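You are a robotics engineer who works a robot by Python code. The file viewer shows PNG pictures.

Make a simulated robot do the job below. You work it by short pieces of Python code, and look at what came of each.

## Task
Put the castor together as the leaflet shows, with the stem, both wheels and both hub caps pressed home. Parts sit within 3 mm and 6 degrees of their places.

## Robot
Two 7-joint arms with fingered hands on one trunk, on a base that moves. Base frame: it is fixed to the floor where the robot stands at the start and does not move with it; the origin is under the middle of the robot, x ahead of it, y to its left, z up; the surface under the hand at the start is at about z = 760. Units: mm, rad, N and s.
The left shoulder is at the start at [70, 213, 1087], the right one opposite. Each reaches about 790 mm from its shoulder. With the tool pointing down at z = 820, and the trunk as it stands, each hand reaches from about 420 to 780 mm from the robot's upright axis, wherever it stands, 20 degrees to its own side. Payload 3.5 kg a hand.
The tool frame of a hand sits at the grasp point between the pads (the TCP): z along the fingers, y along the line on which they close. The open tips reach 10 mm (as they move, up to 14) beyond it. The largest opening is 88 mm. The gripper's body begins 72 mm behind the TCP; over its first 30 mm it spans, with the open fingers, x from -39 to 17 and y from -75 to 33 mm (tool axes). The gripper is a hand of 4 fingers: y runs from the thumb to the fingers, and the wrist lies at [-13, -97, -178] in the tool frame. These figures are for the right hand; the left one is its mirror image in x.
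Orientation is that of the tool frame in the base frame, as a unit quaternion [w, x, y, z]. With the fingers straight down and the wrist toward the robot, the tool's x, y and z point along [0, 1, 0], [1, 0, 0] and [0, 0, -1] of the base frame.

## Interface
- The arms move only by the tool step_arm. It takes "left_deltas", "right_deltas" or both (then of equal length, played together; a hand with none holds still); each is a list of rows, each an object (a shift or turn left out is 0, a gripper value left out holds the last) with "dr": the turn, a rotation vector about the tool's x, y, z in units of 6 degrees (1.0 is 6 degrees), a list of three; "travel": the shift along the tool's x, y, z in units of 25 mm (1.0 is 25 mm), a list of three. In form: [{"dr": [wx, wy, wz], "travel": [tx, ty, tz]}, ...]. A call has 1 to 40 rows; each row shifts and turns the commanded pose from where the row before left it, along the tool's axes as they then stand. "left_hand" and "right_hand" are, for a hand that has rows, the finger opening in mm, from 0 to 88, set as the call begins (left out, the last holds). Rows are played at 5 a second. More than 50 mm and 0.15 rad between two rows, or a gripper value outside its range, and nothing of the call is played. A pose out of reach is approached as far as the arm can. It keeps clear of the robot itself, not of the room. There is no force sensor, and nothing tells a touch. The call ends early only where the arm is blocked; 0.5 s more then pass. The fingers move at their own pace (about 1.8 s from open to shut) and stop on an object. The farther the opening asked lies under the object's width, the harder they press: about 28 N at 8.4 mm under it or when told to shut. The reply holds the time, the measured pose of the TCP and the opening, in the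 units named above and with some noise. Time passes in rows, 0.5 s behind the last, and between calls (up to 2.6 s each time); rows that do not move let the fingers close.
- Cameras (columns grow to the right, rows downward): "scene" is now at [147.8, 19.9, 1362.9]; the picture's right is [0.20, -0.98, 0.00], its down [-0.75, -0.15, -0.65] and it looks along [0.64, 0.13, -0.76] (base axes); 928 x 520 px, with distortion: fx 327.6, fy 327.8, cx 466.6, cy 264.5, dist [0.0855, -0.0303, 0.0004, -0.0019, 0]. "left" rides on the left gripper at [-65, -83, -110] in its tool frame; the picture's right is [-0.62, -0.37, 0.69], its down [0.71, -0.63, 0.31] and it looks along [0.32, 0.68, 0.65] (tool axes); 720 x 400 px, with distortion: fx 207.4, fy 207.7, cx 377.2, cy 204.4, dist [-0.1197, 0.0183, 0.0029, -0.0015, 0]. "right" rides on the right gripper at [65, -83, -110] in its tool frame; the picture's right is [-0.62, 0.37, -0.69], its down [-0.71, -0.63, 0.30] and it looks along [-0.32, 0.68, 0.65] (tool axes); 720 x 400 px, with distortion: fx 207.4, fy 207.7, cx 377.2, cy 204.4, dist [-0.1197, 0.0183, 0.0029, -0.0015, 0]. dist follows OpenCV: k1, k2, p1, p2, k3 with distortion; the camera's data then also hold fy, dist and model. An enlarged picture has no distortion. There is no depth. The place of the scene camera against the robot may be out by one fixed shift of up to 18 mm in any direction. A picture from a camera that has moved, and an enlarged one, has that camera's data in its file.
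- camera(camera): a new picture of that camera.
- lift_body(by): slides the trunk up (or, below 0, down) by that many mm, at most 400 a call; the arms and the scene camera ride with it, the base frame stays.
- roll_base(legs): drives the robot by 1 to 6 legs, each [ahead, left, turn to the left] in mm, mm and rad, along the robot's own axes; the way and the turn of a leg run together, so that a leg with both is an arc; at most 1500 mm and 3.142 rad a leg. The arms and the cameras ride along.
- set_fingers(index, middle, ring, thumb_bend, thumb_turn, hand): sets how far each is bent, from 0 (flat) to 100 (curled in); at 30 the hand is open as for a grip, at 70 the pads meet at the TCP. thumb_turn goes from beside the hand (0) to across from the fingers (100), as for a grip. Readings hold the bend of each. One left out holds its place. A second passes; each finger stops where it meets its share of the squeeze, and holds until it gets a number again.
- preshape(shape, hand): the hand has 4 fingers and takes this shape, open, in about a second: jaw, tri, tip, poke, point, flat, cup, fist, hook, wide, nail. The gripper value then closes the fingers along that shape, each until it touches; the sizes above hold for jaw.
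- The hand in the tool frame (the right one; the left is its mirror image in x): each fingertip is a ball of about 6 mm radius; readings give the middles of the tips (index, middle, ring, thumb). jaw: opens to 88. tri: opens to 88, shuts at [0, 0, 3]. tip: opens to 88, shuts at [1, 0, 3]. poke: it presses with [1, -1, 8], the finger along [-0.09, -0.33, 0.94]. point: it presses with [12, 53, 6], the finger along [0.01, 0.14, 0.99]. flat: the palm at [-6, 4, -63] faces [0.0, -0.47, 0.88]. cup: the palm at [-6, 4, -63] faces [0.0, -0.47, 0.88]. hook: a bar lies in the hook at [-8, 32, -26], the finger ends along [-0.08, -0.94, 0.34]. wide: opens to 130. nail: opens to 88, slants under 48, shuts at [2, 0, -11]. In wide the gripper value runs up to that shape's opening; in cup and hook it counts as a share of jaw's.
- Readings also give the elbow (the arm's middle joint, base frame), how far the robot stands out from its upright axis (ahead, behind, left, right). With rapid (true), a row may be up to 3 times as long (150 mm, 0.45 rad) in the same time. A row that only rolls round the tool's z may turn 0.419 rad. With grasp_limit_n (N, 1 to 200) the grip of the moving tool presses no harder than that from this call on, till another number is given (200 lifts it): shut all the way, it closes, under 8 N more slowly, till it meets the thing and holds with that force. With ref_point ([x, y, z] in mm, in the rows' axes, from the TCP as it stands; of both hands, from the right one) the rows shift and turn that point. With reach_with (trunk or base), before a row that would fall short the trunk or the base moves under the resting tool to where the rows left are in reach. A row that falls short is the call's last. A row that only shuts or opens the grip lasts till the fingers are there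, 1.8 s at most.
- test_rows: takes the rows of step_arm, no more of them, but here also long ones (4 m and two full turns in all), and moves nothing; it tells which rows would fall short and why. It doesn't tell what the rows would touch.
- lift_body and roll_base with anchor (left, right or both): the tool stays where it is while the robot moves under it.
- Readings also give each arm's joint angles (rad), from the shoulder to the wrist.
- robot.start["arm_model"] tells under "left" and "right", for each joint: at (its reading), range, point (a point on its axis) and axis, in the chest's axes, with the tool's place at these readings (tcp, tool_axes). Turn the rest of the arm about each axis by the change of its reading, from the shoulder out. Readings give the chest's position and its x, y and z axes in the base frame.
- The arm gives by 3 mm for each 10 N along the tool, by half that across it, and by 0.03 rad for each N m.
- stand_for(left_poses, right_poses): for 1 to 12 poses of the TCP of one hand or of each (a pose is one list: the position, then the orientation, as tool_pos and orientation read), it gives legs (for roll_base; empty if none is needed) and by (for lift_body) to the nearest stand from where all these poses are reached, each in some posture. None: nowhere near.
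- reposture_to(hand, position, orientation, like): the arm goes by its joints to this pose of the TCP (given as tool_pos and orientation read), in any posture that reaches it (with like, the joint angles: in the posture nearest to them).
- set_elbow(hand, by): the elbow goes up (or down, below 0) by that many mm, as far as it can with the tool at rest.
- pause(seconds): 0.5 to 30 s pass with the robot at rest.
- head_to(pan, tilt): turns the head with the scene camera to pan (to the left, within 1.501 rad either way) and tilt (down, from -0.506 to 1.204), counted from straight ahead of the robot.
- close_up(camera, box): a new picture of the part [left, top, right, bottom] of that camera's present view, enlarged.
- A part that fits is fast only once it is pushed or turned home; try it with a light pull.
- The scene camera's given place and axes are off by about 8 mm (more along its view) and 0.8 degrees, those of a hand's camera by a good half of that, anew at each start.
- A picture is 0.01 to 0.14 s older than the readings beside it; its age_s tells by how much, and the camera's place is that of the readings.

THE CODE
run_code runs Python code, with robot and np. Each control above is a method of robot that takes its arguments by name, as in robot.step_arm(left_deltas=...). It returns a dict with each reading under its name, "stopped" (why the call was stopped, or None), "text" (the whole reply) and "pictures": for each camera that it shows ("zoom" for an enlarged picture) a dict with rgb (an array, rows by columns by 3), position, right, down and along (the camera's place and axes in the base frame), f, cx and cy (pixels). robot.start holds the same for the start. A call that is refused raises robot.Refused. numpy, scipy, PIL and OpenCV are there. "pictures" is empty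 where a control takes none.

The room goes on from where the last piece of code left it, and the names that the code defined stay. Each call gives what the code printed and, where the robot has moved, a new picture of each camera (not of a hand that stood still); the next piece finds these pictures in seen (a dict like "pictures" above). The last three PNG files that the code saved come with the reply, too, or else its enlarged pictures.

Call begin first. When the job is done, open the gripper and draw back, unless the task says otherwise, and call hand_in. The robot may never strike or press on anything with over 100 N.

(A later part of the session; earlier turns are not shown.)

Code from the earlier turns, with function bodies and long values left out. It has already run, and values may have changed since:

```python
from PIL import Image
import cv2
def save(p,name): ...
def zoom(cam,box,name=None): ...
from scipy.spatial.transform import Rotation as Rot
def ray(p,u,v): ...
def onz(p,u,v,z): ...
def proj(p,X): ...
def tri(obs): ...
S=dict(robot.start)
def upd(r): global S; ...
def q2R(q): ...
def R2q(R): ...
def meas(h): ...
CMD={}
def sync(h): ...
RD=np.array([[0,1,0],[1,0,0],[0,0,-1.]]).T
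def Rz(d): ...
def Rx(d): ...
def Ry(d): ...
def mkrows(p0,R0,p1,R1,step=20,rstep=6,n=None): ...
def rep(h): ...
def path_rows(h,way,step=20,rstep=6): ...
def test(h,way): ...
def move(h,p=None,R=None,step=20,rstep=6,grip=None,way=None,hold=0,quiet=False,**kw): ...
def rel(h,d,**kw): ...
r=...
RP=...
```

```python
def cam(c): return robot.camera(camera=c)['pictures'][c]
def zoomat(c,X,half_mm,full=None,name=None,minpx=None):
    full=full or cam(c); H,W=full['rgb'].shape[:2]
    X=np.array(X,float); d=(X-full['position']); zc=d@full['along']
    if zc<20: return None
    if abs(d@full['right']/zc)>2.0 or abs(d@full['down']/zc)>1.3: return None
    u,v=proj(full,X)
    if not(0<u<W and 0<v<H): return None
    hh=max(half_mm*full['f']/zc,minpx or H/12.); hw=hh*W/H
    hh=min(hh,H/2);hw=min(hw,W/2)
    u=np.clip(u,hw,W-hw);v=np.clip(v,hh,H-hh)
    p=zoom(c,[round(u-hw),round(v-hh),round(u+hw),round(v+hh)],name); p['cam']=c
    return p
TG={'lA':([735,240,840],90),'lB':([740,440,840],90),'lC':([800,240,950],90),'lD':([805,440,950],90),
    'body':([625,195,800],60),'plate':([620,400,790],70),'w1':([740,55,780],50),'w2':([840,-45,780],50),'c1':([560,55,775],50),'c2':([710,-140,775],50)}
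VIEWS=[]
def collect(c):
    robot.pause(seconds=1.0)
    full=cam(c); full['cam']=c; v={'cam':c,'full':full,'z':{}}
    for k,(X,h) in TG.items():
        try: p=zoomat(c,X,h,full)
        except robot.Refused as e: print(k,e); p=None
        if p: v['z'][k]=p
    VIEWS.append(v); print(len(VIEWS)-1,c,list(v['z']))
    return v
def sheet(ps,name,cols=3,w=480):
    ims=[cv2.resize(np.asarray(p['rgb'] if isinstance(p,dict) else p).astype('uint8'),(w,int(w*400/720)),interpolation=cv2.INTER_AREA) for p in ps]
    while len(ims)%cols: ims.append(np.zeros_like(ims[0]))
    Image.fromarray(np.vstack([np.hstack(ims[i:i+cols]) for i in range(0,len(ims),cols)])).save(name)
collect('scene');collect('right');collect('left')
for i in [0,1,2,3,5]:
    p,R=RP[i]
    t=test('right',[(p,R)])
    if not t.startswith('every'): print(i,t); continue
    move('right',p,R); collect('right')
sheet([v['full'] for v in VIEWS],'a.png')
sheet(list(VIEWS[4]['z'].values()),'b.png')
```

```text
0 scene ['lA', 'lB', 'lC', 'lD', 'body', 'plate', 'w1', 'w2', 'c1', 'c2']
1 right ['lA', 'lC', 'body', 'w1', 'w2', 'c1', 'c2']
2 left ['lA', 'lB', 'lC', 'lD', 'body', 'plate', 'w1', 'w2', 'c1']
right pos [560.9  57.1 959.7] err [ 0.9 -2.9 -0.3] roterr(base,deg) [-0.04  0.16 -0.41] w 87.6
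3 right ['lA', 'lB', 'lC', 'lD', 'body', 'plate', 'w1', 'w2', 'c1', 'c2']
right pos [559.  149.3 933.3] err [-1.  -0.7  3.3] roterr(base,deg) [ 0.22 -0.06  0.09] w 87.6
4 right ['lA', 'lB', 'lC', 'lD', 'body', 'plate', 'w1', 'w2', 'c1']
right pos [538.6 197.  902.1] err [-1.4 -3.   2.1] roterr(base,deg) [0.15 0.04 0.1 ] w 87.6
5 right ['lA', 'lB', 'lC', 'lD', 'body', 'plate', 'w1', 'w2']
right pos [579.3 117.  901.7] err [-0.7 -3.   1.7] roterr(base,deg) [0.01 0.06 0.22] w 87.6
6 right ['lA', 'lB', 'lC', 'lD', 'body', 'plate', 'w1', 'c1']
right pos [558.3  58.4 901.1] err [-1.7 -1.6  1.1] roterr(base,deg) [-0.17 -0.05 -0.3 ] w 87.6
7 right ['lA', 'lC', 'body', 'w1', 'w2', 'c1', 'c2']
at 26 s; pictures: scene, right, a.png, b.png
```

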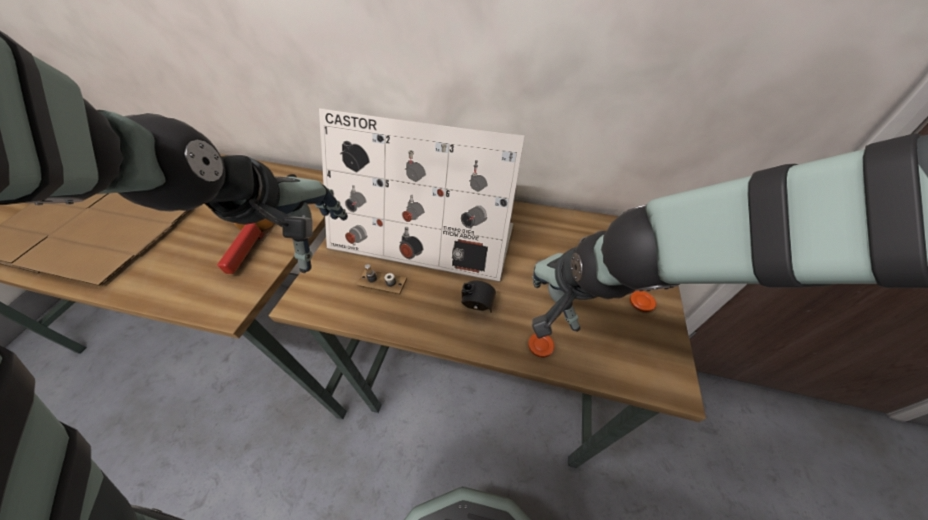

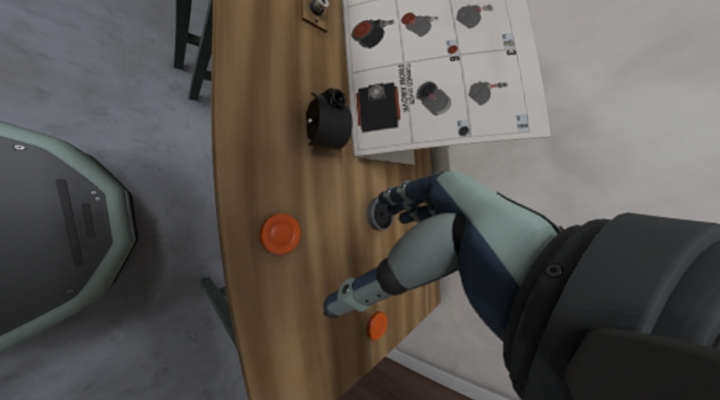

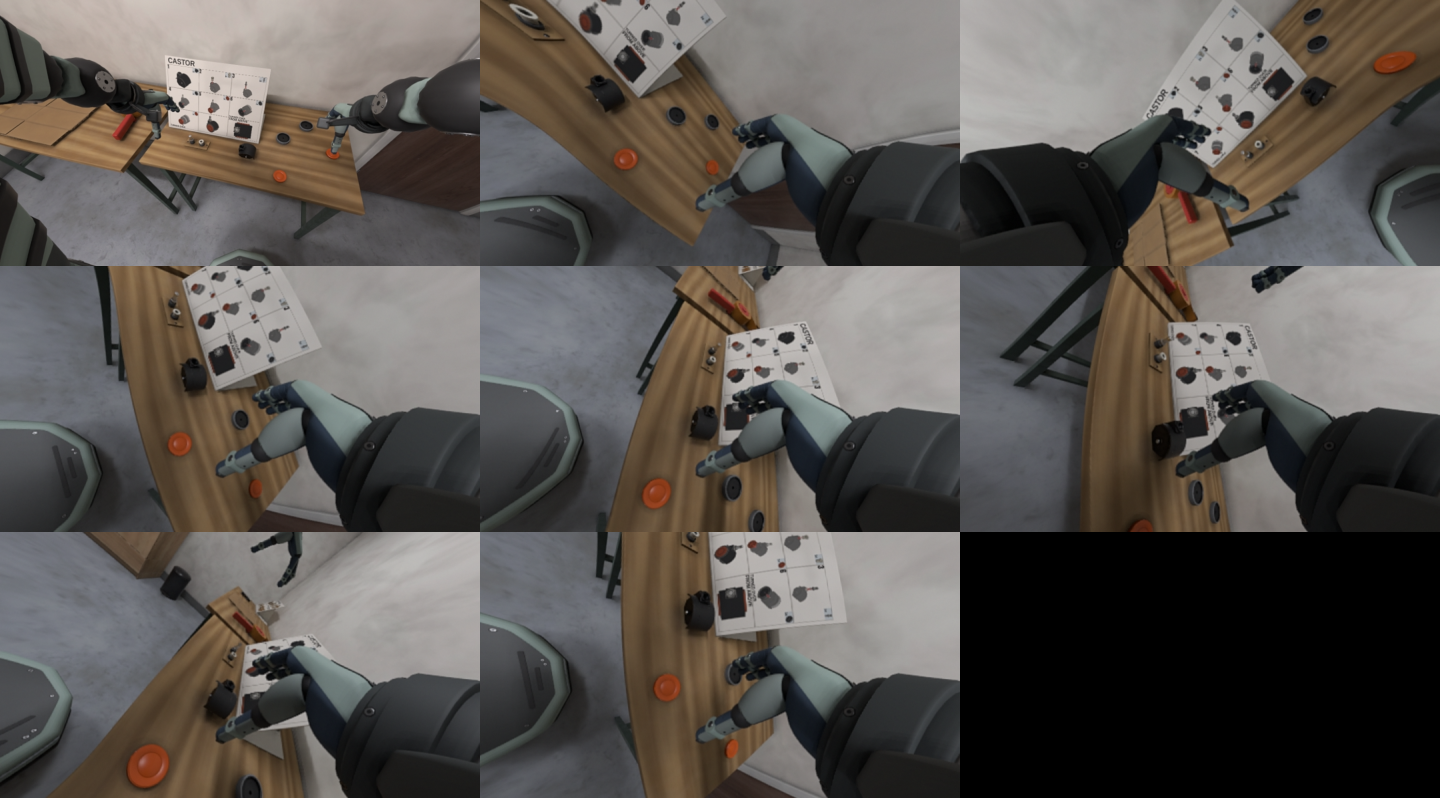

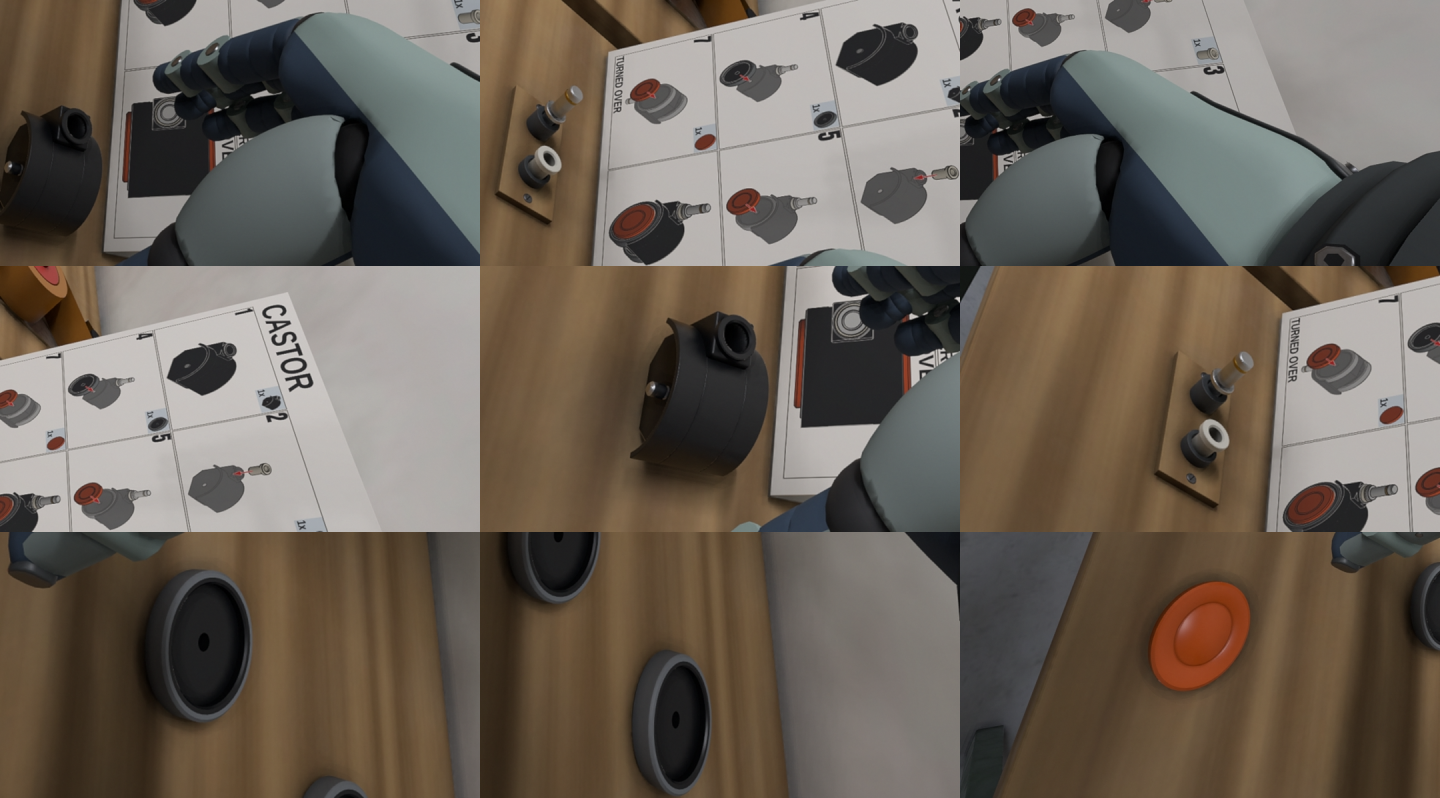

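```python
move('right',[540,-90,960],Rz(30)@RD)
LP=[([540,400,960],Rz(-30)@RD),([540,330,930],Rz(-60)@RD),([530,280,900],Ry(-25)@Rz(-45)@RD),([560,330,910],Rx(-20)@Rz(-80)@RD),([540,420,920],Rx(15)@Rz(-35)@RD),([520,480,920],Ry(-20)@Rz(0)@RD)]
for p,R in LP:
    t=test('left',[(p,R)])
    if not t.startswith('every'): print(t); continue
    move('left',p,R); collect('left')
move('left',[500,520,960],Rz(-20)@RD)
for pan,tilt in [(0.0,0.95),(0.5,0.7),(-0.2,0.7),(0.1,1.15),(0.1,0.95)]:
    upd(robot.head_to(pan=pan,tilt=tilt)); collect('scene')
sheet([v['full'] for v in VIEWS[8:]],'a.png')
```

```text
right pos [538.2 -89.7 961.2] err [-1.8  0.3  1.2] roterr(base,deg) [ 0.2  -0.11 -0.1 ] w 87.6
left pos [539.6 399.2 962.9] err [-0.4 -0.8  2.9] roterr(base,deg) [0.35 0.07 0.1 ] w 87.5
8 left ['lA', 'lB', 'lC', 'lD', 'body', 'plate', 'w1', 'w2', 'c1', 'c2']
left pos [538.  330.7 931.1] err [-2.   0.7  1.1] roterr(base,deg) [0.22 0.06 0.02] w 87.5
9 left ['lA', 'lB', 'lC', 'lD', 'body', 'plate', 'w1', 'w2', 'c1', 'c2']
left pos [530.2 280.  901.7] err [0.2 0.  1.7] roterr(base,deg) [ 0.14 -0.08 -0.04] w 87.5
10 left ['lA', 'lB', 'lC', 'lD', 'body', 'plate', 'w1', 'w2', 'c1', 'c2']
left pos [557.7 329.4 911.4] err [-2.3 -0.6  1.4] roterr(base,deg) [ 0.36 -0.17  0.28] w 87.5
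11 left ['lA', 'lC', 'body', 'plate', 'w1', 'w2', 'c1', 'c2']
left pos [538.  418.9 922.5] err [-2.  -1.1  2.5] roterr(base,deg) [0.11 0.09 0.05] w 87.5
12 left ['lA', 'lB', 'lC', 'lD', 'body', 'plate', 'w1', 'w2']
left pos [518.6 477.5 921.9] err [-1.4 -2.5  1.9] roterr(base,deg) [ 0.37 -0.12  0.23] w 87.5
13 left ['lA', 'lB', 'lC', 'lD', 'body', 'plate', 'w1']
left pos [494.6 516.  960.7] err [-5.4 -4.   0.7] roterr(base,deg) [ 0.23 -0.12  0.37] w 87.5
14 scene ['lA', 'lB', 'lC', 'lD', 'body', 'plate', 'w1', 'w2', 'c1', 'c2']
15 scene ['lA', 'lB', 'lC', 'lD', 'body', 'plate', 'w1', 'w2', 'c1', 'c2']
16 scene ['lA', 'lB', 'lC', 'lD', 'body', 'plate', 'w1', 'w2', 'c1', 'c2']
17 scene ['lA', 'lB', 'lC', 'lD', 'body', 'plate', 'w1', 'w2', 'c1', 'c2']
18 scene ['lA', 'lB', 'lC', 'lD', 'body', 'plate', 'w1', 'w2', 'c1', 'c2']
at 60 s; pictures: scene, right, left, a.png
```

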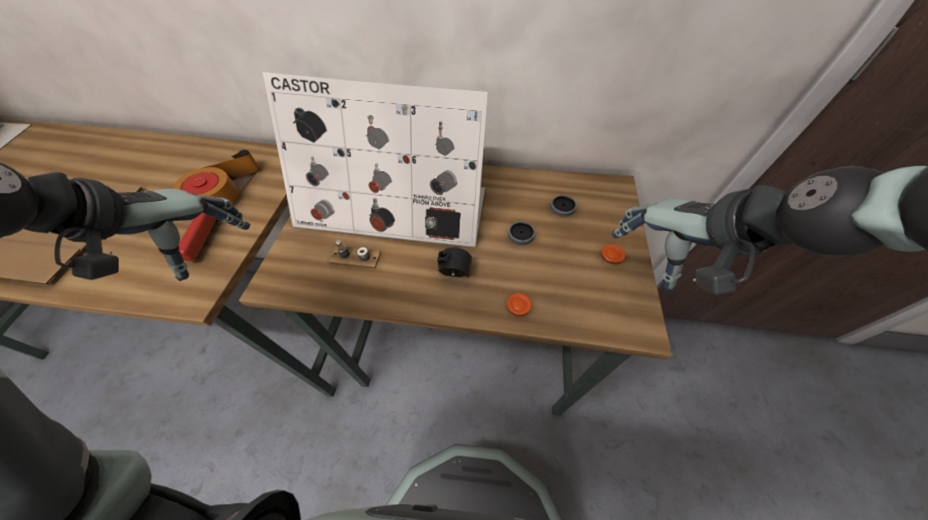

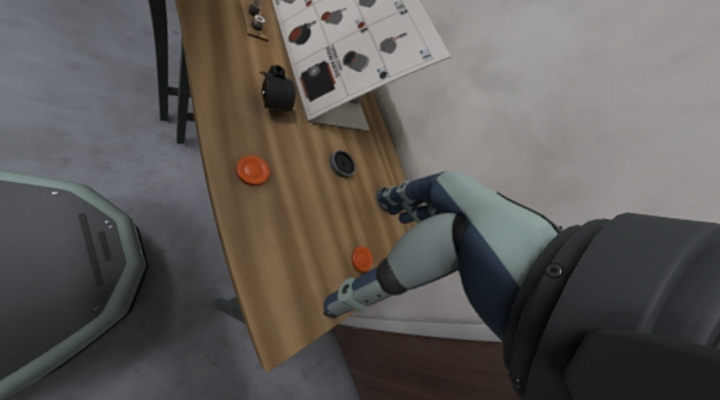

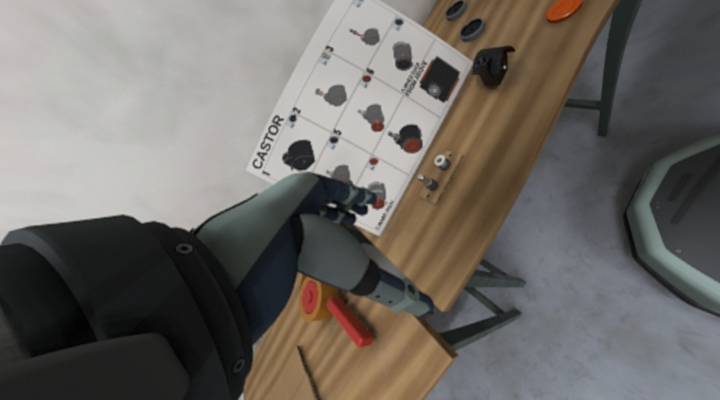

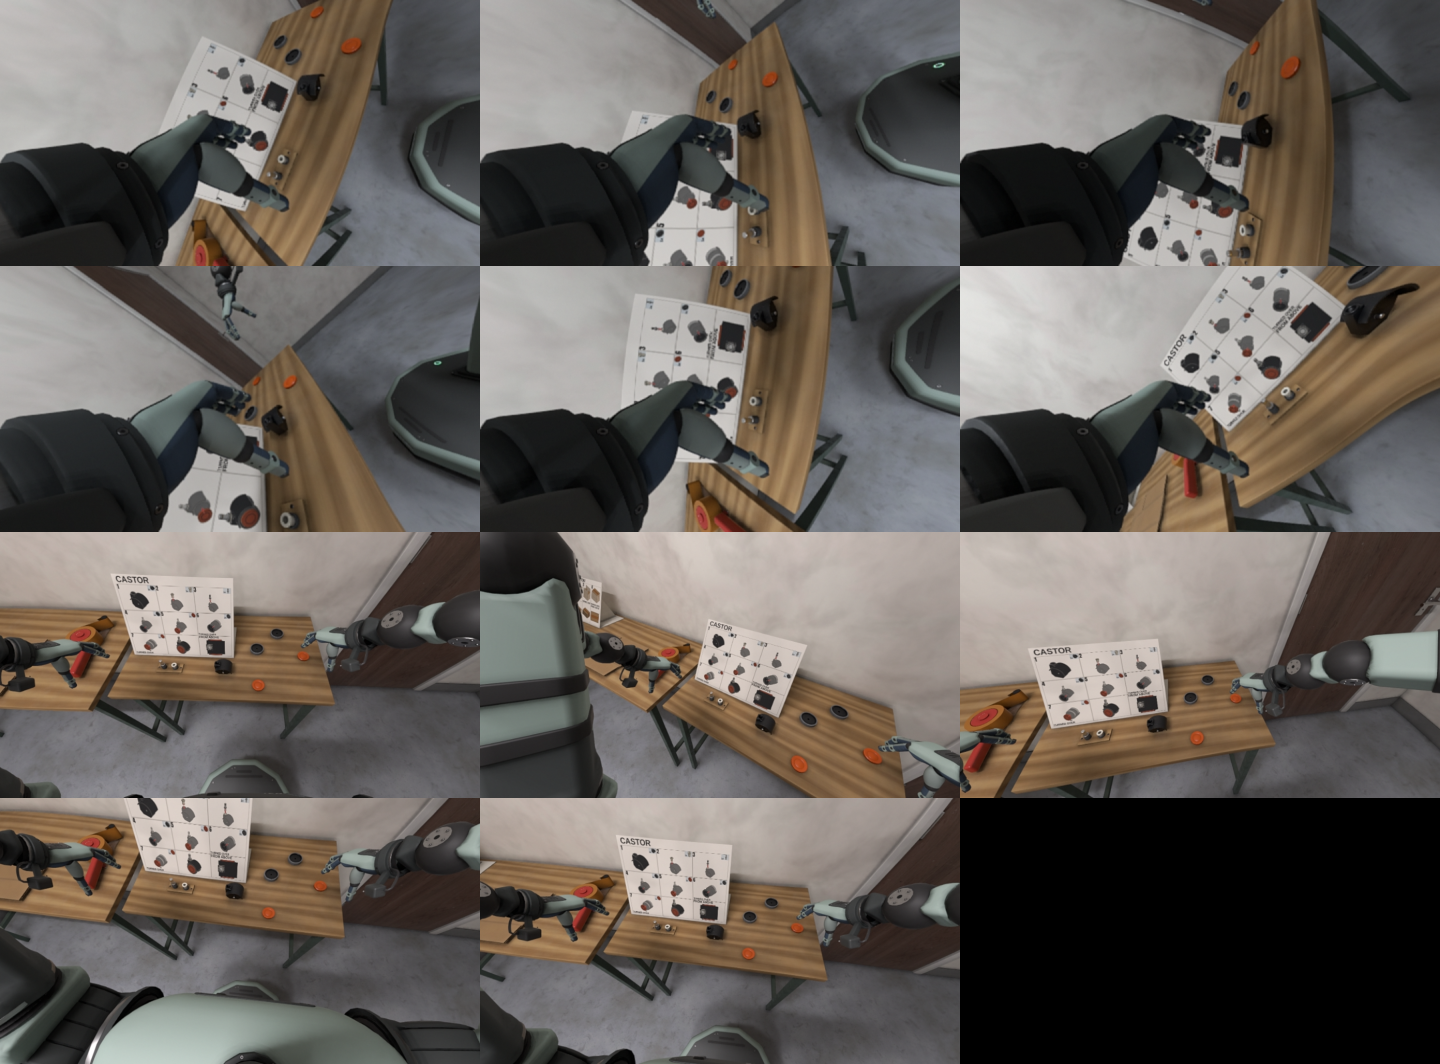

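```python
sv=VIEWS[18]['full']
ref=zoom('scene',[255,62,500,255]); ref['cam']='scene'
BR=onz(sv,476,246,770);BL=onz(sv,294,229,770);print(BR,BL)
TR,_=tri([(sv,488,92),(VIEWS[7]['full'],550,136),(VIEWS[1]['full'],369,26)]);print(TR,_)
ex=(BR-BL)/np.linalg.norm(BR-BL); ey=(BR-TR); ey-=ex*(ey@ex); Hh=np.linalg.norm(ey); ey/=Hh
O=BL-ey*Hh; Wd=np.linalg.norm(BR-BL); print(Wd,Hh)
SC=2.0; MG=30
def planeH(p,O,ex,ey,sc):
    K=np.array([[p['f'],0,p['cx']],[0,p['f'],p['cy']],[0,0,1.]]);Rc=np.array([p['right'],p['down'],p['along']])
    return K@Rc@np.stack([ex/sc,ey/sc,O-p['position']],1)
O2=O-MG*ex-MG*ey; SZ=(int((Wd+2*MG)*SC),int((Hh+2*MG)*SC))
def gray(p): return cv2.cvtColor(np.asarray(p['rgb']).astype('uint8'),cv2.COLOR_RGB2GRAY)
def warp(p,H): return cv2.warpPerspective(cv2.GaussianBlur(gray(p),(0,0),0.6),H,SZ,flags=cv2.INTER_LINEAR|cv2.WARP_INVERSE_MAP)
Href=planeH(ref,O2,ex,ey,SC); Iref=warp(ref,Href); Image.fromarray(Iref).save('a.png')
mask=np.zeros_like(Iref); m=int((MG+10)*SC); mask[m:-m,m:-m]=255
KP=cv2.goodFeaturesToTrack(cv2.GaussianBlur(Iref,(0,0),1.5),160,0.02,22,mask=mask,blockSize=9)[:,0].round().astype(int)
sift=cv2.SIFT_create(contrastThreshold=0.02); kr,dr_=sift.detectAndCompute(Iref,mask); bf=cv2.BFMatcher()
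def match(p):
    H=planeH(p,O2,ex,ey,SC); I=warp(p,H); k,d=sift.detectAndCompute(I,None)
    if d is None or len(k)<10: return []
    ms=[a for a,b in bf.knnMatch(d,dr_,k=2) if a.distance<0.8*b.distance and np.hypot(*(np.array(k[a.queryIdx].pt)-kr[a.trainIdx].pt))<100]
    if len(ms)<10: return []
    A=np.float32([kr[a.trainIdx].pt for a in ms]);B=np.float32([k[a.queryIdx].pt for a in ms])
    G,inl=cv2.findHomography(A,B,cv2.RANSAC,2.5)
    if G is None or inl.sum()<10: return []
    H2=H@G; I=cv2.GaussianBlur(warp(p,H2),(0,0),1.0); Ir=cv2.GaussianBlur(Iref,(0,0),1.0); out=[]
    for j,(x,y) in enumerate(KP):
        T=Ir[y-16:y+17,x-16:x+17];Wn=I[y-21:y+22,x-21:x+22]
        if Wn.shape!=(43,43) or Wn.min()==0: continue
        c=cv2.matchTemplate(Wn,T,cv2.TM_CCOEFF_NORMED); iy,ix=np.unravel_index(c.argmax(),c.shape)
        if c.max()<0.93 or not(0<ix<10 and 0<iy<10): continue
        dx=0.5*(c[iy,ix-1]-c[iy,ix+1])/(c[iy,ix-1]-2*c[iy,ix]+c[iy,ix+1]);dy=0.5*(c[iy-1,ix]-c[iy+1,ix])/(c[iy-1,ix]-2*c[iy,ix]+c[iy+1,ix])
        q=H2@np.array([x+ix-5+dx,y+iy-5+dy,1.]); out.append((j,q[0]/q[2],q[1]/q[2]))
    return out
OBS=[]
for i,v in enumerate(VIEWS):
    n=[]
    for k,p in v['z'].items():
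        if k[0]=='l' or k in('body','plate'):
            o=match(p); n.append(len(o))
            for j,u,w in o: OBS.append((i,k,j,(u-p['cx'])/p['f'],(w-p['cy'])/p['f']))
    print(i,v['cam'],n)
print(len(OBS))
```

```text
[711.808 147.707 770.   ] [718.993 572.207 770.   ]
[ 871.626  154.556 1018.861] [15.532417716474459, 4.117866765749363, 13.245110963254412]
424.5609689577271 295.68430443986205
0 scene [44, 49, 45, 56, 0, 0]
1 right [47, 50, 10]
2 left [52, 33, 35, 45, 11, 12]
3 right [46, 74, 67, 81, 13, 39]
4 right [8, 66, 22, 65, 5, 25]
5 right [20, 73, 14, 60, 10, 35]
6 right [10, 32, 1, 23, 10, 14]
7 right [56, 71, 23]
8 left [44, 6, 42, 0, 8, 5]
9 left [7, 34, 4, 31, 0, 16]
10 left [20, 50, 14, 46, 10, 41]
11 left [7, 5, 0, 22]
12 left [51, 5, 49, 4, 9, 0]
13 left [65, 49, 68, 50, 27, 24]
14 scene [45, 43, 42, 51, 0, 0]
15 scene [40, 51, 48, 54, 0, 0]
16 scene [45, 39, 40, 51, 0, 0]
17 scene [39, 39, 37, 43, 0, 0]
18 scene [44, 44, 44, 51, 0, 0]
3155
at 60 s; pictures: a.png
```

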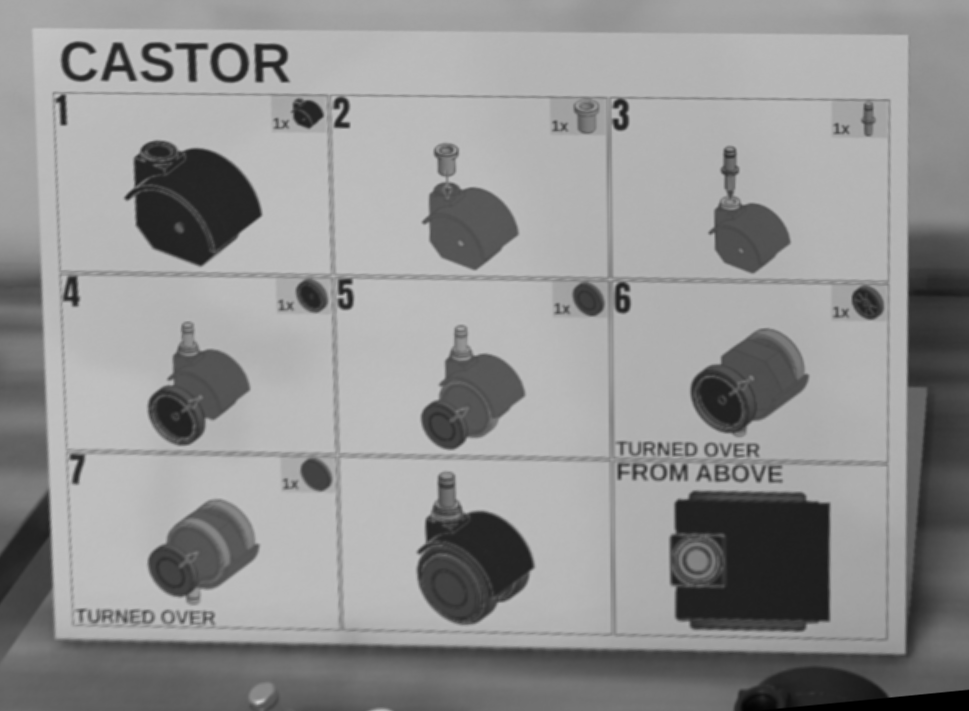

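```python
from scipy.optimize import least_squares
CI={'scene':0,'right':1,'left':2}
oi=np.array([o[0] for o in OBS]);oj=np.array([o[2] for o in OBS]);oxy=np.array([o[3:5] for o in OBS])
def orth(R):
    u,s,vt=np.linalg.svd(R);return u@vt
oR=np.array([orth(np.array([VIEWS[o[0]]['z'][o[1]][a] for a in('right','down','along')])) for o in OBS])
oC=np.array([VIEWS[o[0]]['z'][o[1]]['position'] for o in OBS]); oc=np.array([CI[VIEWS[o[0]]['cam']] for o in OBS])
def unpack(x):
    return x[:18].reshape(3,6),x[18:21],x[21:27],x[27:35],x[35:38]
def ptsX(x):
    _,_,pl,h,_=unpack(x)
    Hm=np.eye(3)+np.append(h,0).reshape(3,3)*np.array([[1e-2,1e-2,0],[1e-2,1e-2,0],[1e-5,1e-5,0]])
    uv=(KP/SC-np.array([240,170.])); q=np.c_[uv,np.ones(len(uv))]@Hm.T; uv=q[:,:2]/q[:,2:]
    C0=O2+240*ex+170*ey; Rp=Rot.from_rotvec(pl[:3]*1e-2).as_matrix()
    return C0+pl[3:]+uv[:,:1]*(Rp@ex)+uv[:,1:]*(Rp@ey)
def res(x,usef=False,raw=False):
    ce,sh,pl,h,fs=unpack(x);X=ptsX(x)[oj]
    d=np.einsum('nij,nj->ni',oR,X-oC-(oc==0)[:,None]*sh)-ce[oc,3:]
    E=Rot.from_rotvec(ce[:,:3]*1e-2).as_matrix(); d=np.einsum('nji,nj->ni',E[oc],d)
    xy=d[:,:2]/d[:,2:]*(1+1e-2*fs[oc,None]*usef)
    r=(xy-oxy)*d[:,2:]/np.sqrt(1+(oxy**2).sum(1))[:,None]
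    if raw: return r
    return np.r_[r.ravel()/0.3,ce[:,3:].ravel()/8,sh/12,fs*0.1,h[[1,2,5]]*1]
for usef in(True,False):
    sol=least_squares(res,np.zeros(38),args=(usef,),loss='soft_l1'); x=sol.x
    ce,sh,pl,h,fs=unpack(x);r=res(x,usef,True)
    print('usef',usef,'rms mm',np.sqrt((r**2).mean()),'\n',ce,sh,fs,pl,h)
    print([ (i,r[oi==i].mean(0).round(2).tolist(),round(r[oi==i].std(0).max(),2)) for i in range(len(VIEWS))])
```

```text
usef True rms mm 0.34514601068852907 
 [[-2.334 -0.455  0.442  0.32   4.069  4.028]
 [-1.176 -0.46   0.424  5.572 -3.782 -9.265]
 [ 0.079  0.13   0.348 -3.792 -1.375 -7.256]] [ 0.296  5.853 -1.427] [0.05  0.656 0.635] [  0.682  -4.064  -3.824 -30.05   -1.623  -3.878] [-2.399  0.001 -0.    -2.755 -2.307  0.     4.034 -9.257]
[(0, [-0.05, -0.03], np.float64(0.09)), (1, [-0.34, -0.08], np.float64(0.12)), (2, [0.59, 0.21], np.float64(0.33)), (3, [0.11, 0.31], np.float64(0.18)), (4, [0.16, -0.65], np.float64(0.47)), (5, [-0.15, -0.25], np.float64(0.24)), (6, [-0.88, 0.35], np.float64(0.62)), (7, [0.39, 0.1], np.float64(0.21)), (8, [0.23, 0.09], np.float64(0.16)), (9, [-0.04, 0.22], np.float64(0.2)), (10, [0.07, -0.17], np.float64(0.25)), (11, [-1.02, 0.12], np.float64(0.28)), (12, [-0.61, 0.08], np.float64(0.35)), (13, [-0.21, -0.15], np.float64(0.28)), (14, [-0.02, 0.01], np.float64(0.09)), (15, [0.01, 0.01], np.float64(0.12)), (16, [0.04, 0.0], np.float64(0.09)), (17, [0.03, -0.03], np.float64(0.09)), (18, [0.0, 0.02], np.float64(0.1))]
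usef False rms mm 0.34804152730518223 
 [[-2.355 -0.497  0.424  0.477  3.892  4.484]
 [-1.202 -0.55   0.427  6.02  -3.793 -7.099]
 [ 0.059  0.204  0.348 -4.158 -1.433 -5.319]] [ 0.002  5.517 -0.962] [0. 0. 0.] [  0.727  -3.977  -3.723 -29.949  -1.645  -3.784] [-2.354 -0.001 -0.    -2.738 -2.249 -0.     4.044 -9.15 ]
[(0, [-0.05, -0.03], np.float64(0.09)), (1, [-0.35, -0.13], np.float64(0.13)), (2, [0.51, 0.23], np.float64(0.34)), (3, [0.14, 0.39], np.float64(0.21)), (4, [0.11, -0.59], np.float64(0.44)), (5, [-0.13, -0.17], np.float64(0.2)), (6, [-0.93, 0.27], np.float64(0.56)), (7, [0.41, 0.0], np.float64(0.29)), (8, [0.21, 0.13], np.float64(0.17)), (9, [-0.04, 0.29], np.float64(0.25)), (10, [0.09, -0.26], np.float64(0.27)), (11, [-1.01, 0.22], np.float64(0.27)), (12, [-0.6, 0.08], np.float64(0.32)), (13, [-0.21, -0.15], np.float64(0.33)), (14, [-0.02, 0.02], np.float64(0.09)), (15, [0.0, 0.01], np.float64(0.12)), (16, [0.04, 0.0], np.float64(0.09)), (17, [0.03, -0.04], np.float64(0.1)), (18, [0.01, 0.03], np.float64(0.1))]
at 60 s; pictures: none, as the robot has not moved
```

```python
CE=ce.copy();SH=sh.copy()
def fix(p,c=None):
    c=c or p['cam']; k=CI[c]; q=dict(p); q['cam']=c
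    if 'raw' in p: p=p['raw']
    q['raw']={a:p[a] for a in('position','right','down','along')}
    Rc=orth(np.array([p['right'],p['down'],p['along']])); E=Rot.from_rotvec(CE[k,:3]*1e-2).as_matrix()
    q['position']=np.array(p['position'])+(SH if k==0 else 0)+Rc.T@CE[k,3:]
    q['right'],q['down'],q['along']=E.T@Rc
    return q
def Z(c,X,half,name=None,**kw):
    full=fix(cam(c),c); p=zoomat(c,X,half,full,name,**kw)
    return fix(p,c) if p else None
def draw(p,name,pts=(),lines=(),gamma=1.0,scale=1):
    im=np.asarray(p['rgb']).astype(float)/255; im=np.ascontiguousarray((im**gamma*255).astype('uint8'))
    if scale!=1: im=cv2.resize(im,None,fx=scale,fy=scale,interpolation=cv2.INTER_CUBIC)
    T=lambda uv:(np.array(uv)+.5)*scale-.5
    cols=[(0,255,0),(255,255,0),(0,255,255),(255,0,255),(255,80,80),(120,120,255)]
    for i,L in enumerate(lines):
        uv=T(np.atleast_2d(proj(p,L))); cv2.polylines(im,[(uv*16).round().astype(np.int32)],False,cols[i%6],1,cv2.LINE_AA,4)
    for X in pts:
        u,v=T(proj(p,X)); cv2.drawMarker(im,(int(round(u)),int(round(v))),(255,0,0),cv2.MARKER_CROSS,9,1)
    if name: Image.fromarray(im).save(name)
    return im
def circ(C,n,r,a0=0,a1=360,N=73,e1=None):
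    n=np.array(n,float);n/=np.linalg.norm(n)
    if e1 is None:
        e1=np.array([1.,0,0]) if abs(n[0])<0.9 else np.array([0,1.,0])
    e1=e1-n*(e1@n);e1=e1/np.linalg.norm(e1);e2=np.cross(n,e1);t=np.radians(np.linspace(a0,a1,N))
    return np.array(C)+r*(np.cos(t)[:,None]*e1+np.sin(t)[:,None]*e2)
def tips(h):
    p,R=meas(h); return p+np.array(S[h+'_fingertips'])@R.T
def balls(p,h,r=6): return [circ(t,t-p['position'],r) for t in tips(h)]
upd(robot.pause(seconds=0.5))
ims=[]
for h in('right','left'):
    p=Z(h,meas(h)[0],70); ims.append(draw(p,None,pts=[meas(h)[0]],lines=balls(p,h),gamma=0.7))
    p=Z('scene',meas(h)[0],70); ims.append(cv2.resize(draw(p,None,pts=[meas(h)[0]],lines=balls(p,h),gamma=0.7),(720,400)))
sheet(ims,'a.png',2,720)
```

```text
at 60 s; pictures: scene, a.png
```

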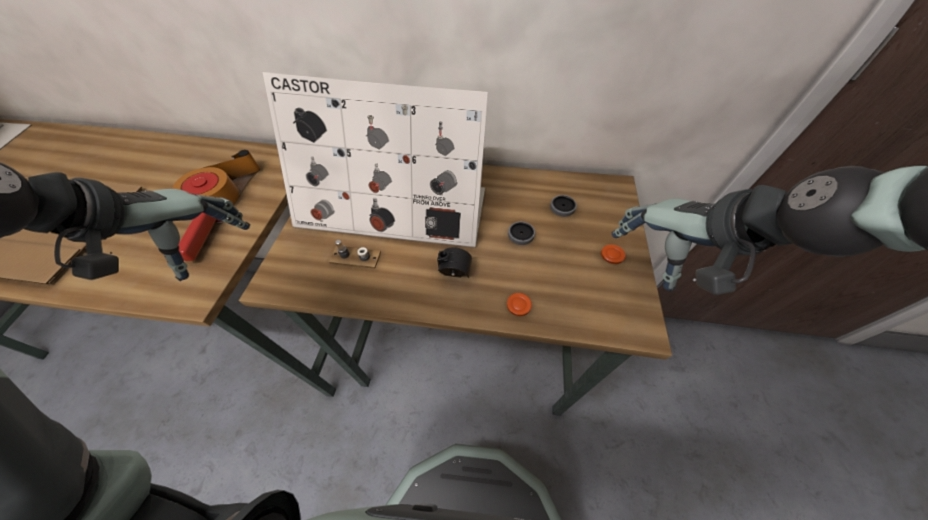

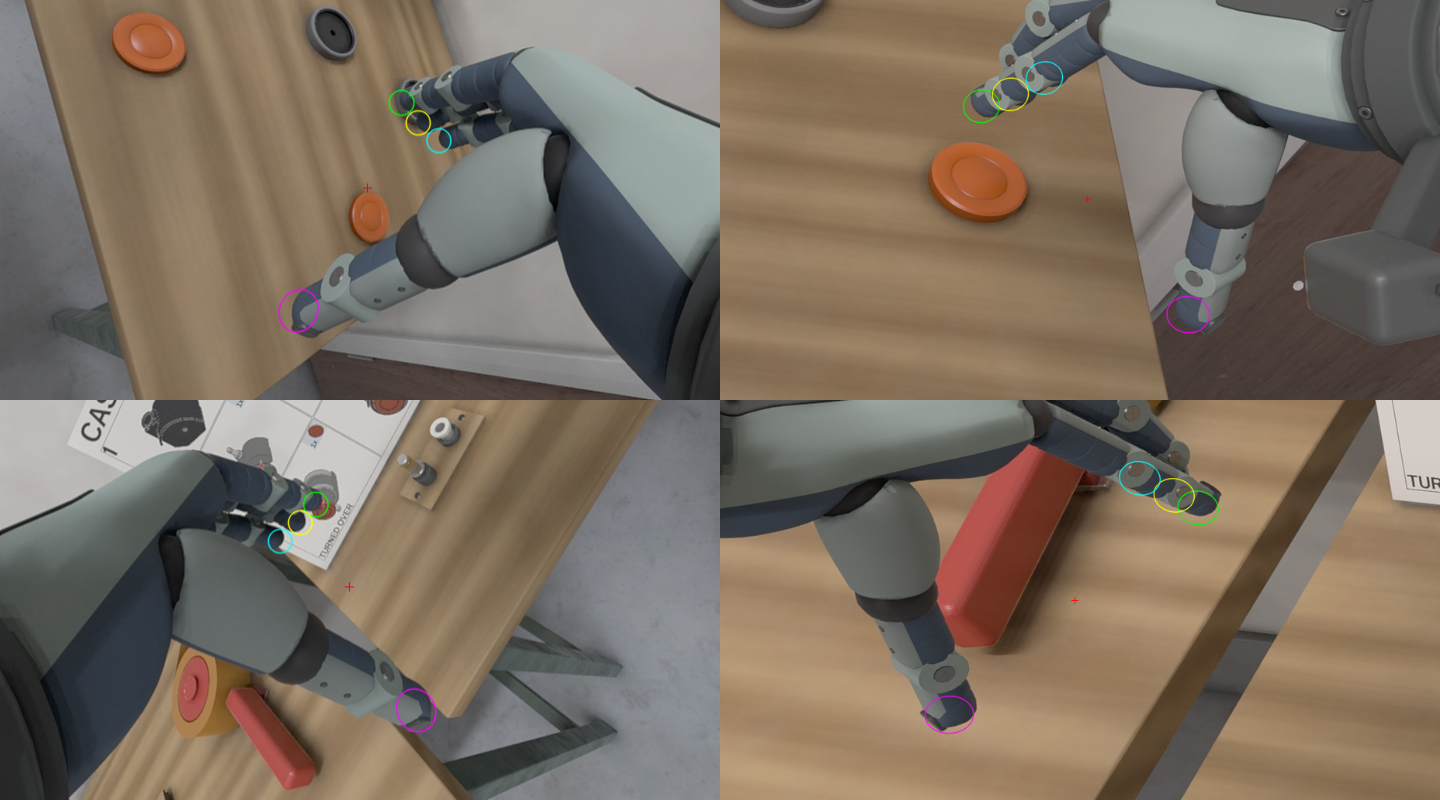

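```python
def V(i,k): return fix(VIEWS[i]['z'][k])
sheet([draw(V(i,'body'),None,gamma=0.55) for i in (4,5,10,9)],'a.png',2,720)
zs=Z('scene',[620,195,795],45,minpx=20); draw(zs,'b.png',gamma=0.55)
zp=Z('scene',[625,410,790],45,minpx=20); draw(zp,'c.png',gamma=0.8)
```

```text
at 60 s; pictures: a.png, b.png, c.png
```

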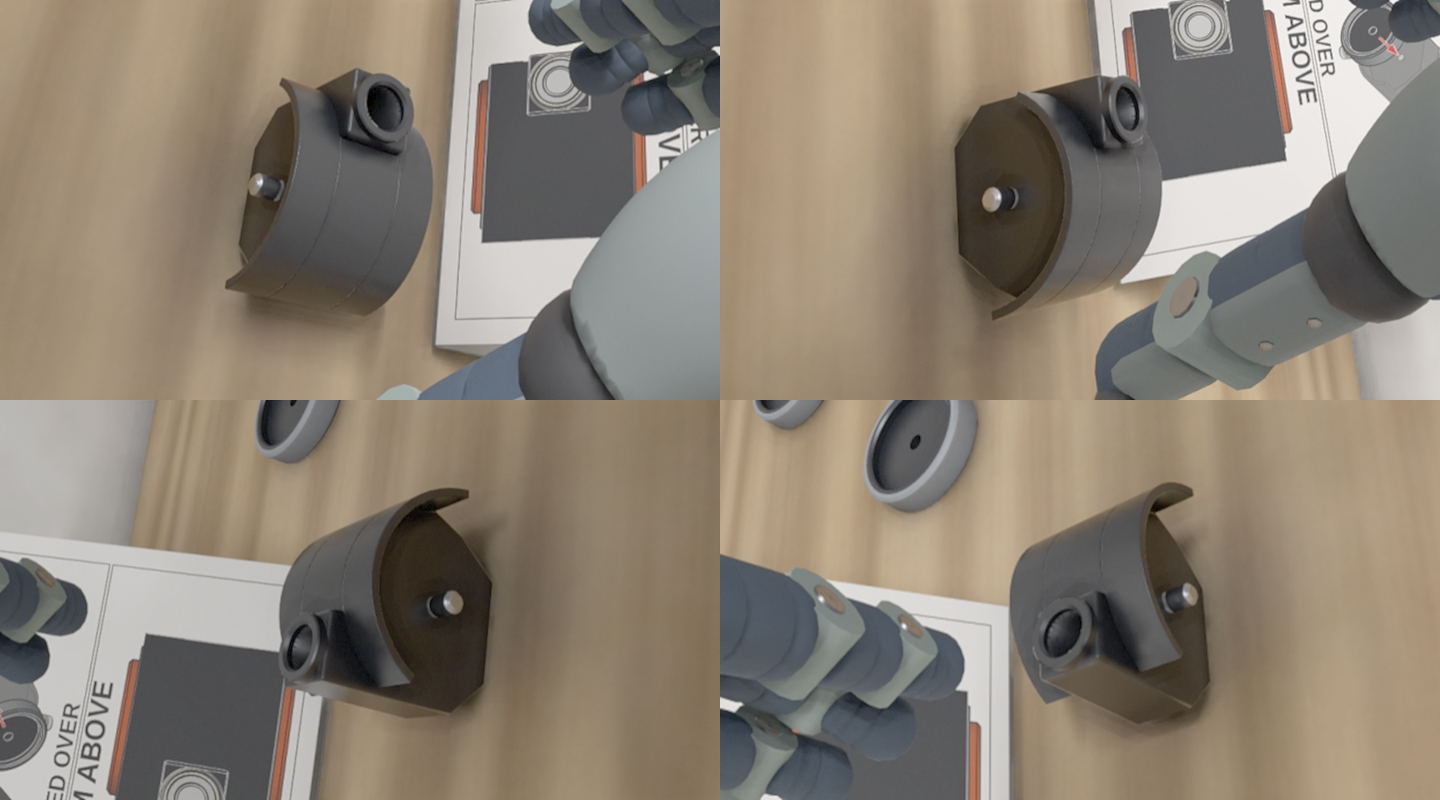

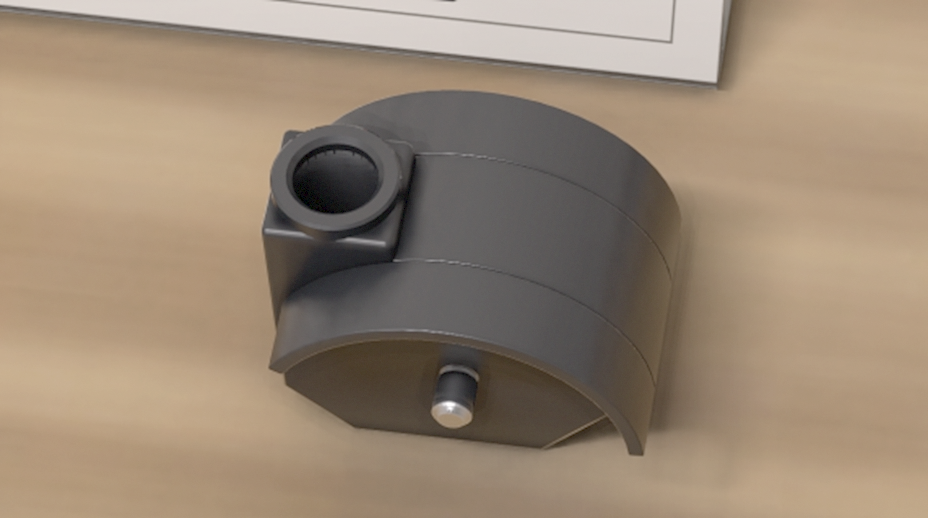

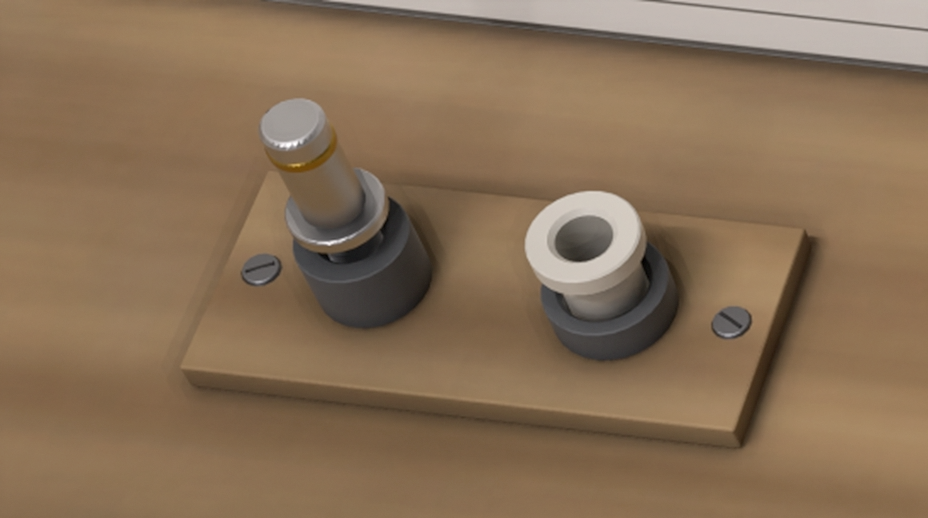

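```python
a,b,c,d=[V(i,'body') for i in (4,5,10,9)]
pts={
'socket':[(a,386,106),(b,1127-720,109),(c,298,648-400),(d,1063-720,633-400),(zs,335,178)],
'axletip':[(a,257,185),(b,991-720,200),(c,454,602-400),(d,1191-720,594-400),(zs,452,415)],
'hoodL_near_outer':[(a,286,78),(b,1023-720,93),(c,405,684-400),(d,1175-720,661-400),(zs,270,367)],
'hoodR_near_outer':[(a,225,290),(b,993-720,319),(c,468,490-400),(d,1191-720,488-400),(zs,643,454)],
'webbotL':[(b,955-720,148),(c,484,682-400),(zs,356,427),(d,1209-720,680-400)],
'webbotR':[(b,959-720,254),(c,492,584-400),(zs,544,448),(a,239,243)],
'webL':[(b,980-720,105),(c,449,715-400),(zs,287,385)],
}
BP={}
for k,o in pts.items(): X,e=tri(o); BP[k]=X; print(k,X,np.round(e,1))
sheet([draw(V(i,'plate'),None,gamma=0.8) for i in (4,5,12,13)],'a.png',2,720)
sheet([draw(V(i,k),None,gamma=0.6) for i,k in ((4,'w1'),(5,'w1'),(18,'w1'),(3,'w1'))],'b.png',2,720)
sheet([draw(V(i,k),None,gamma=0.8) for i,k in ((4,'c1'),(10,'c1'),(18,'c1'),(7,'c1'))],'c.png',2,720)
```

```text
socket [616.567 215.091 822.17 ] [1.  0.3 0.8 0.8 0.9]
axletip [596.886 194.272 782.397] [1.3 0.2 0.4 0.9 0.6]
hoodL_near_outer [593.585 224.4   800.028] [0.8 0.7 0.9 0.3 1.7]
hoodR_near_outer [589.67  160.475 786.206] [0.7 0.2 0.5 0.6 0.4]
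webbotL [605.273 213.488 761.639] [0.1 0.3 0.3 0.2]
webbotR [605.336 180.189 760.498] [0.5 0.4 0.8 0.9]
webL [607.382 225.891 771.585] [0.3 1.  1.1]
at 60 s; pictures: a.png, b.png, c.png
```

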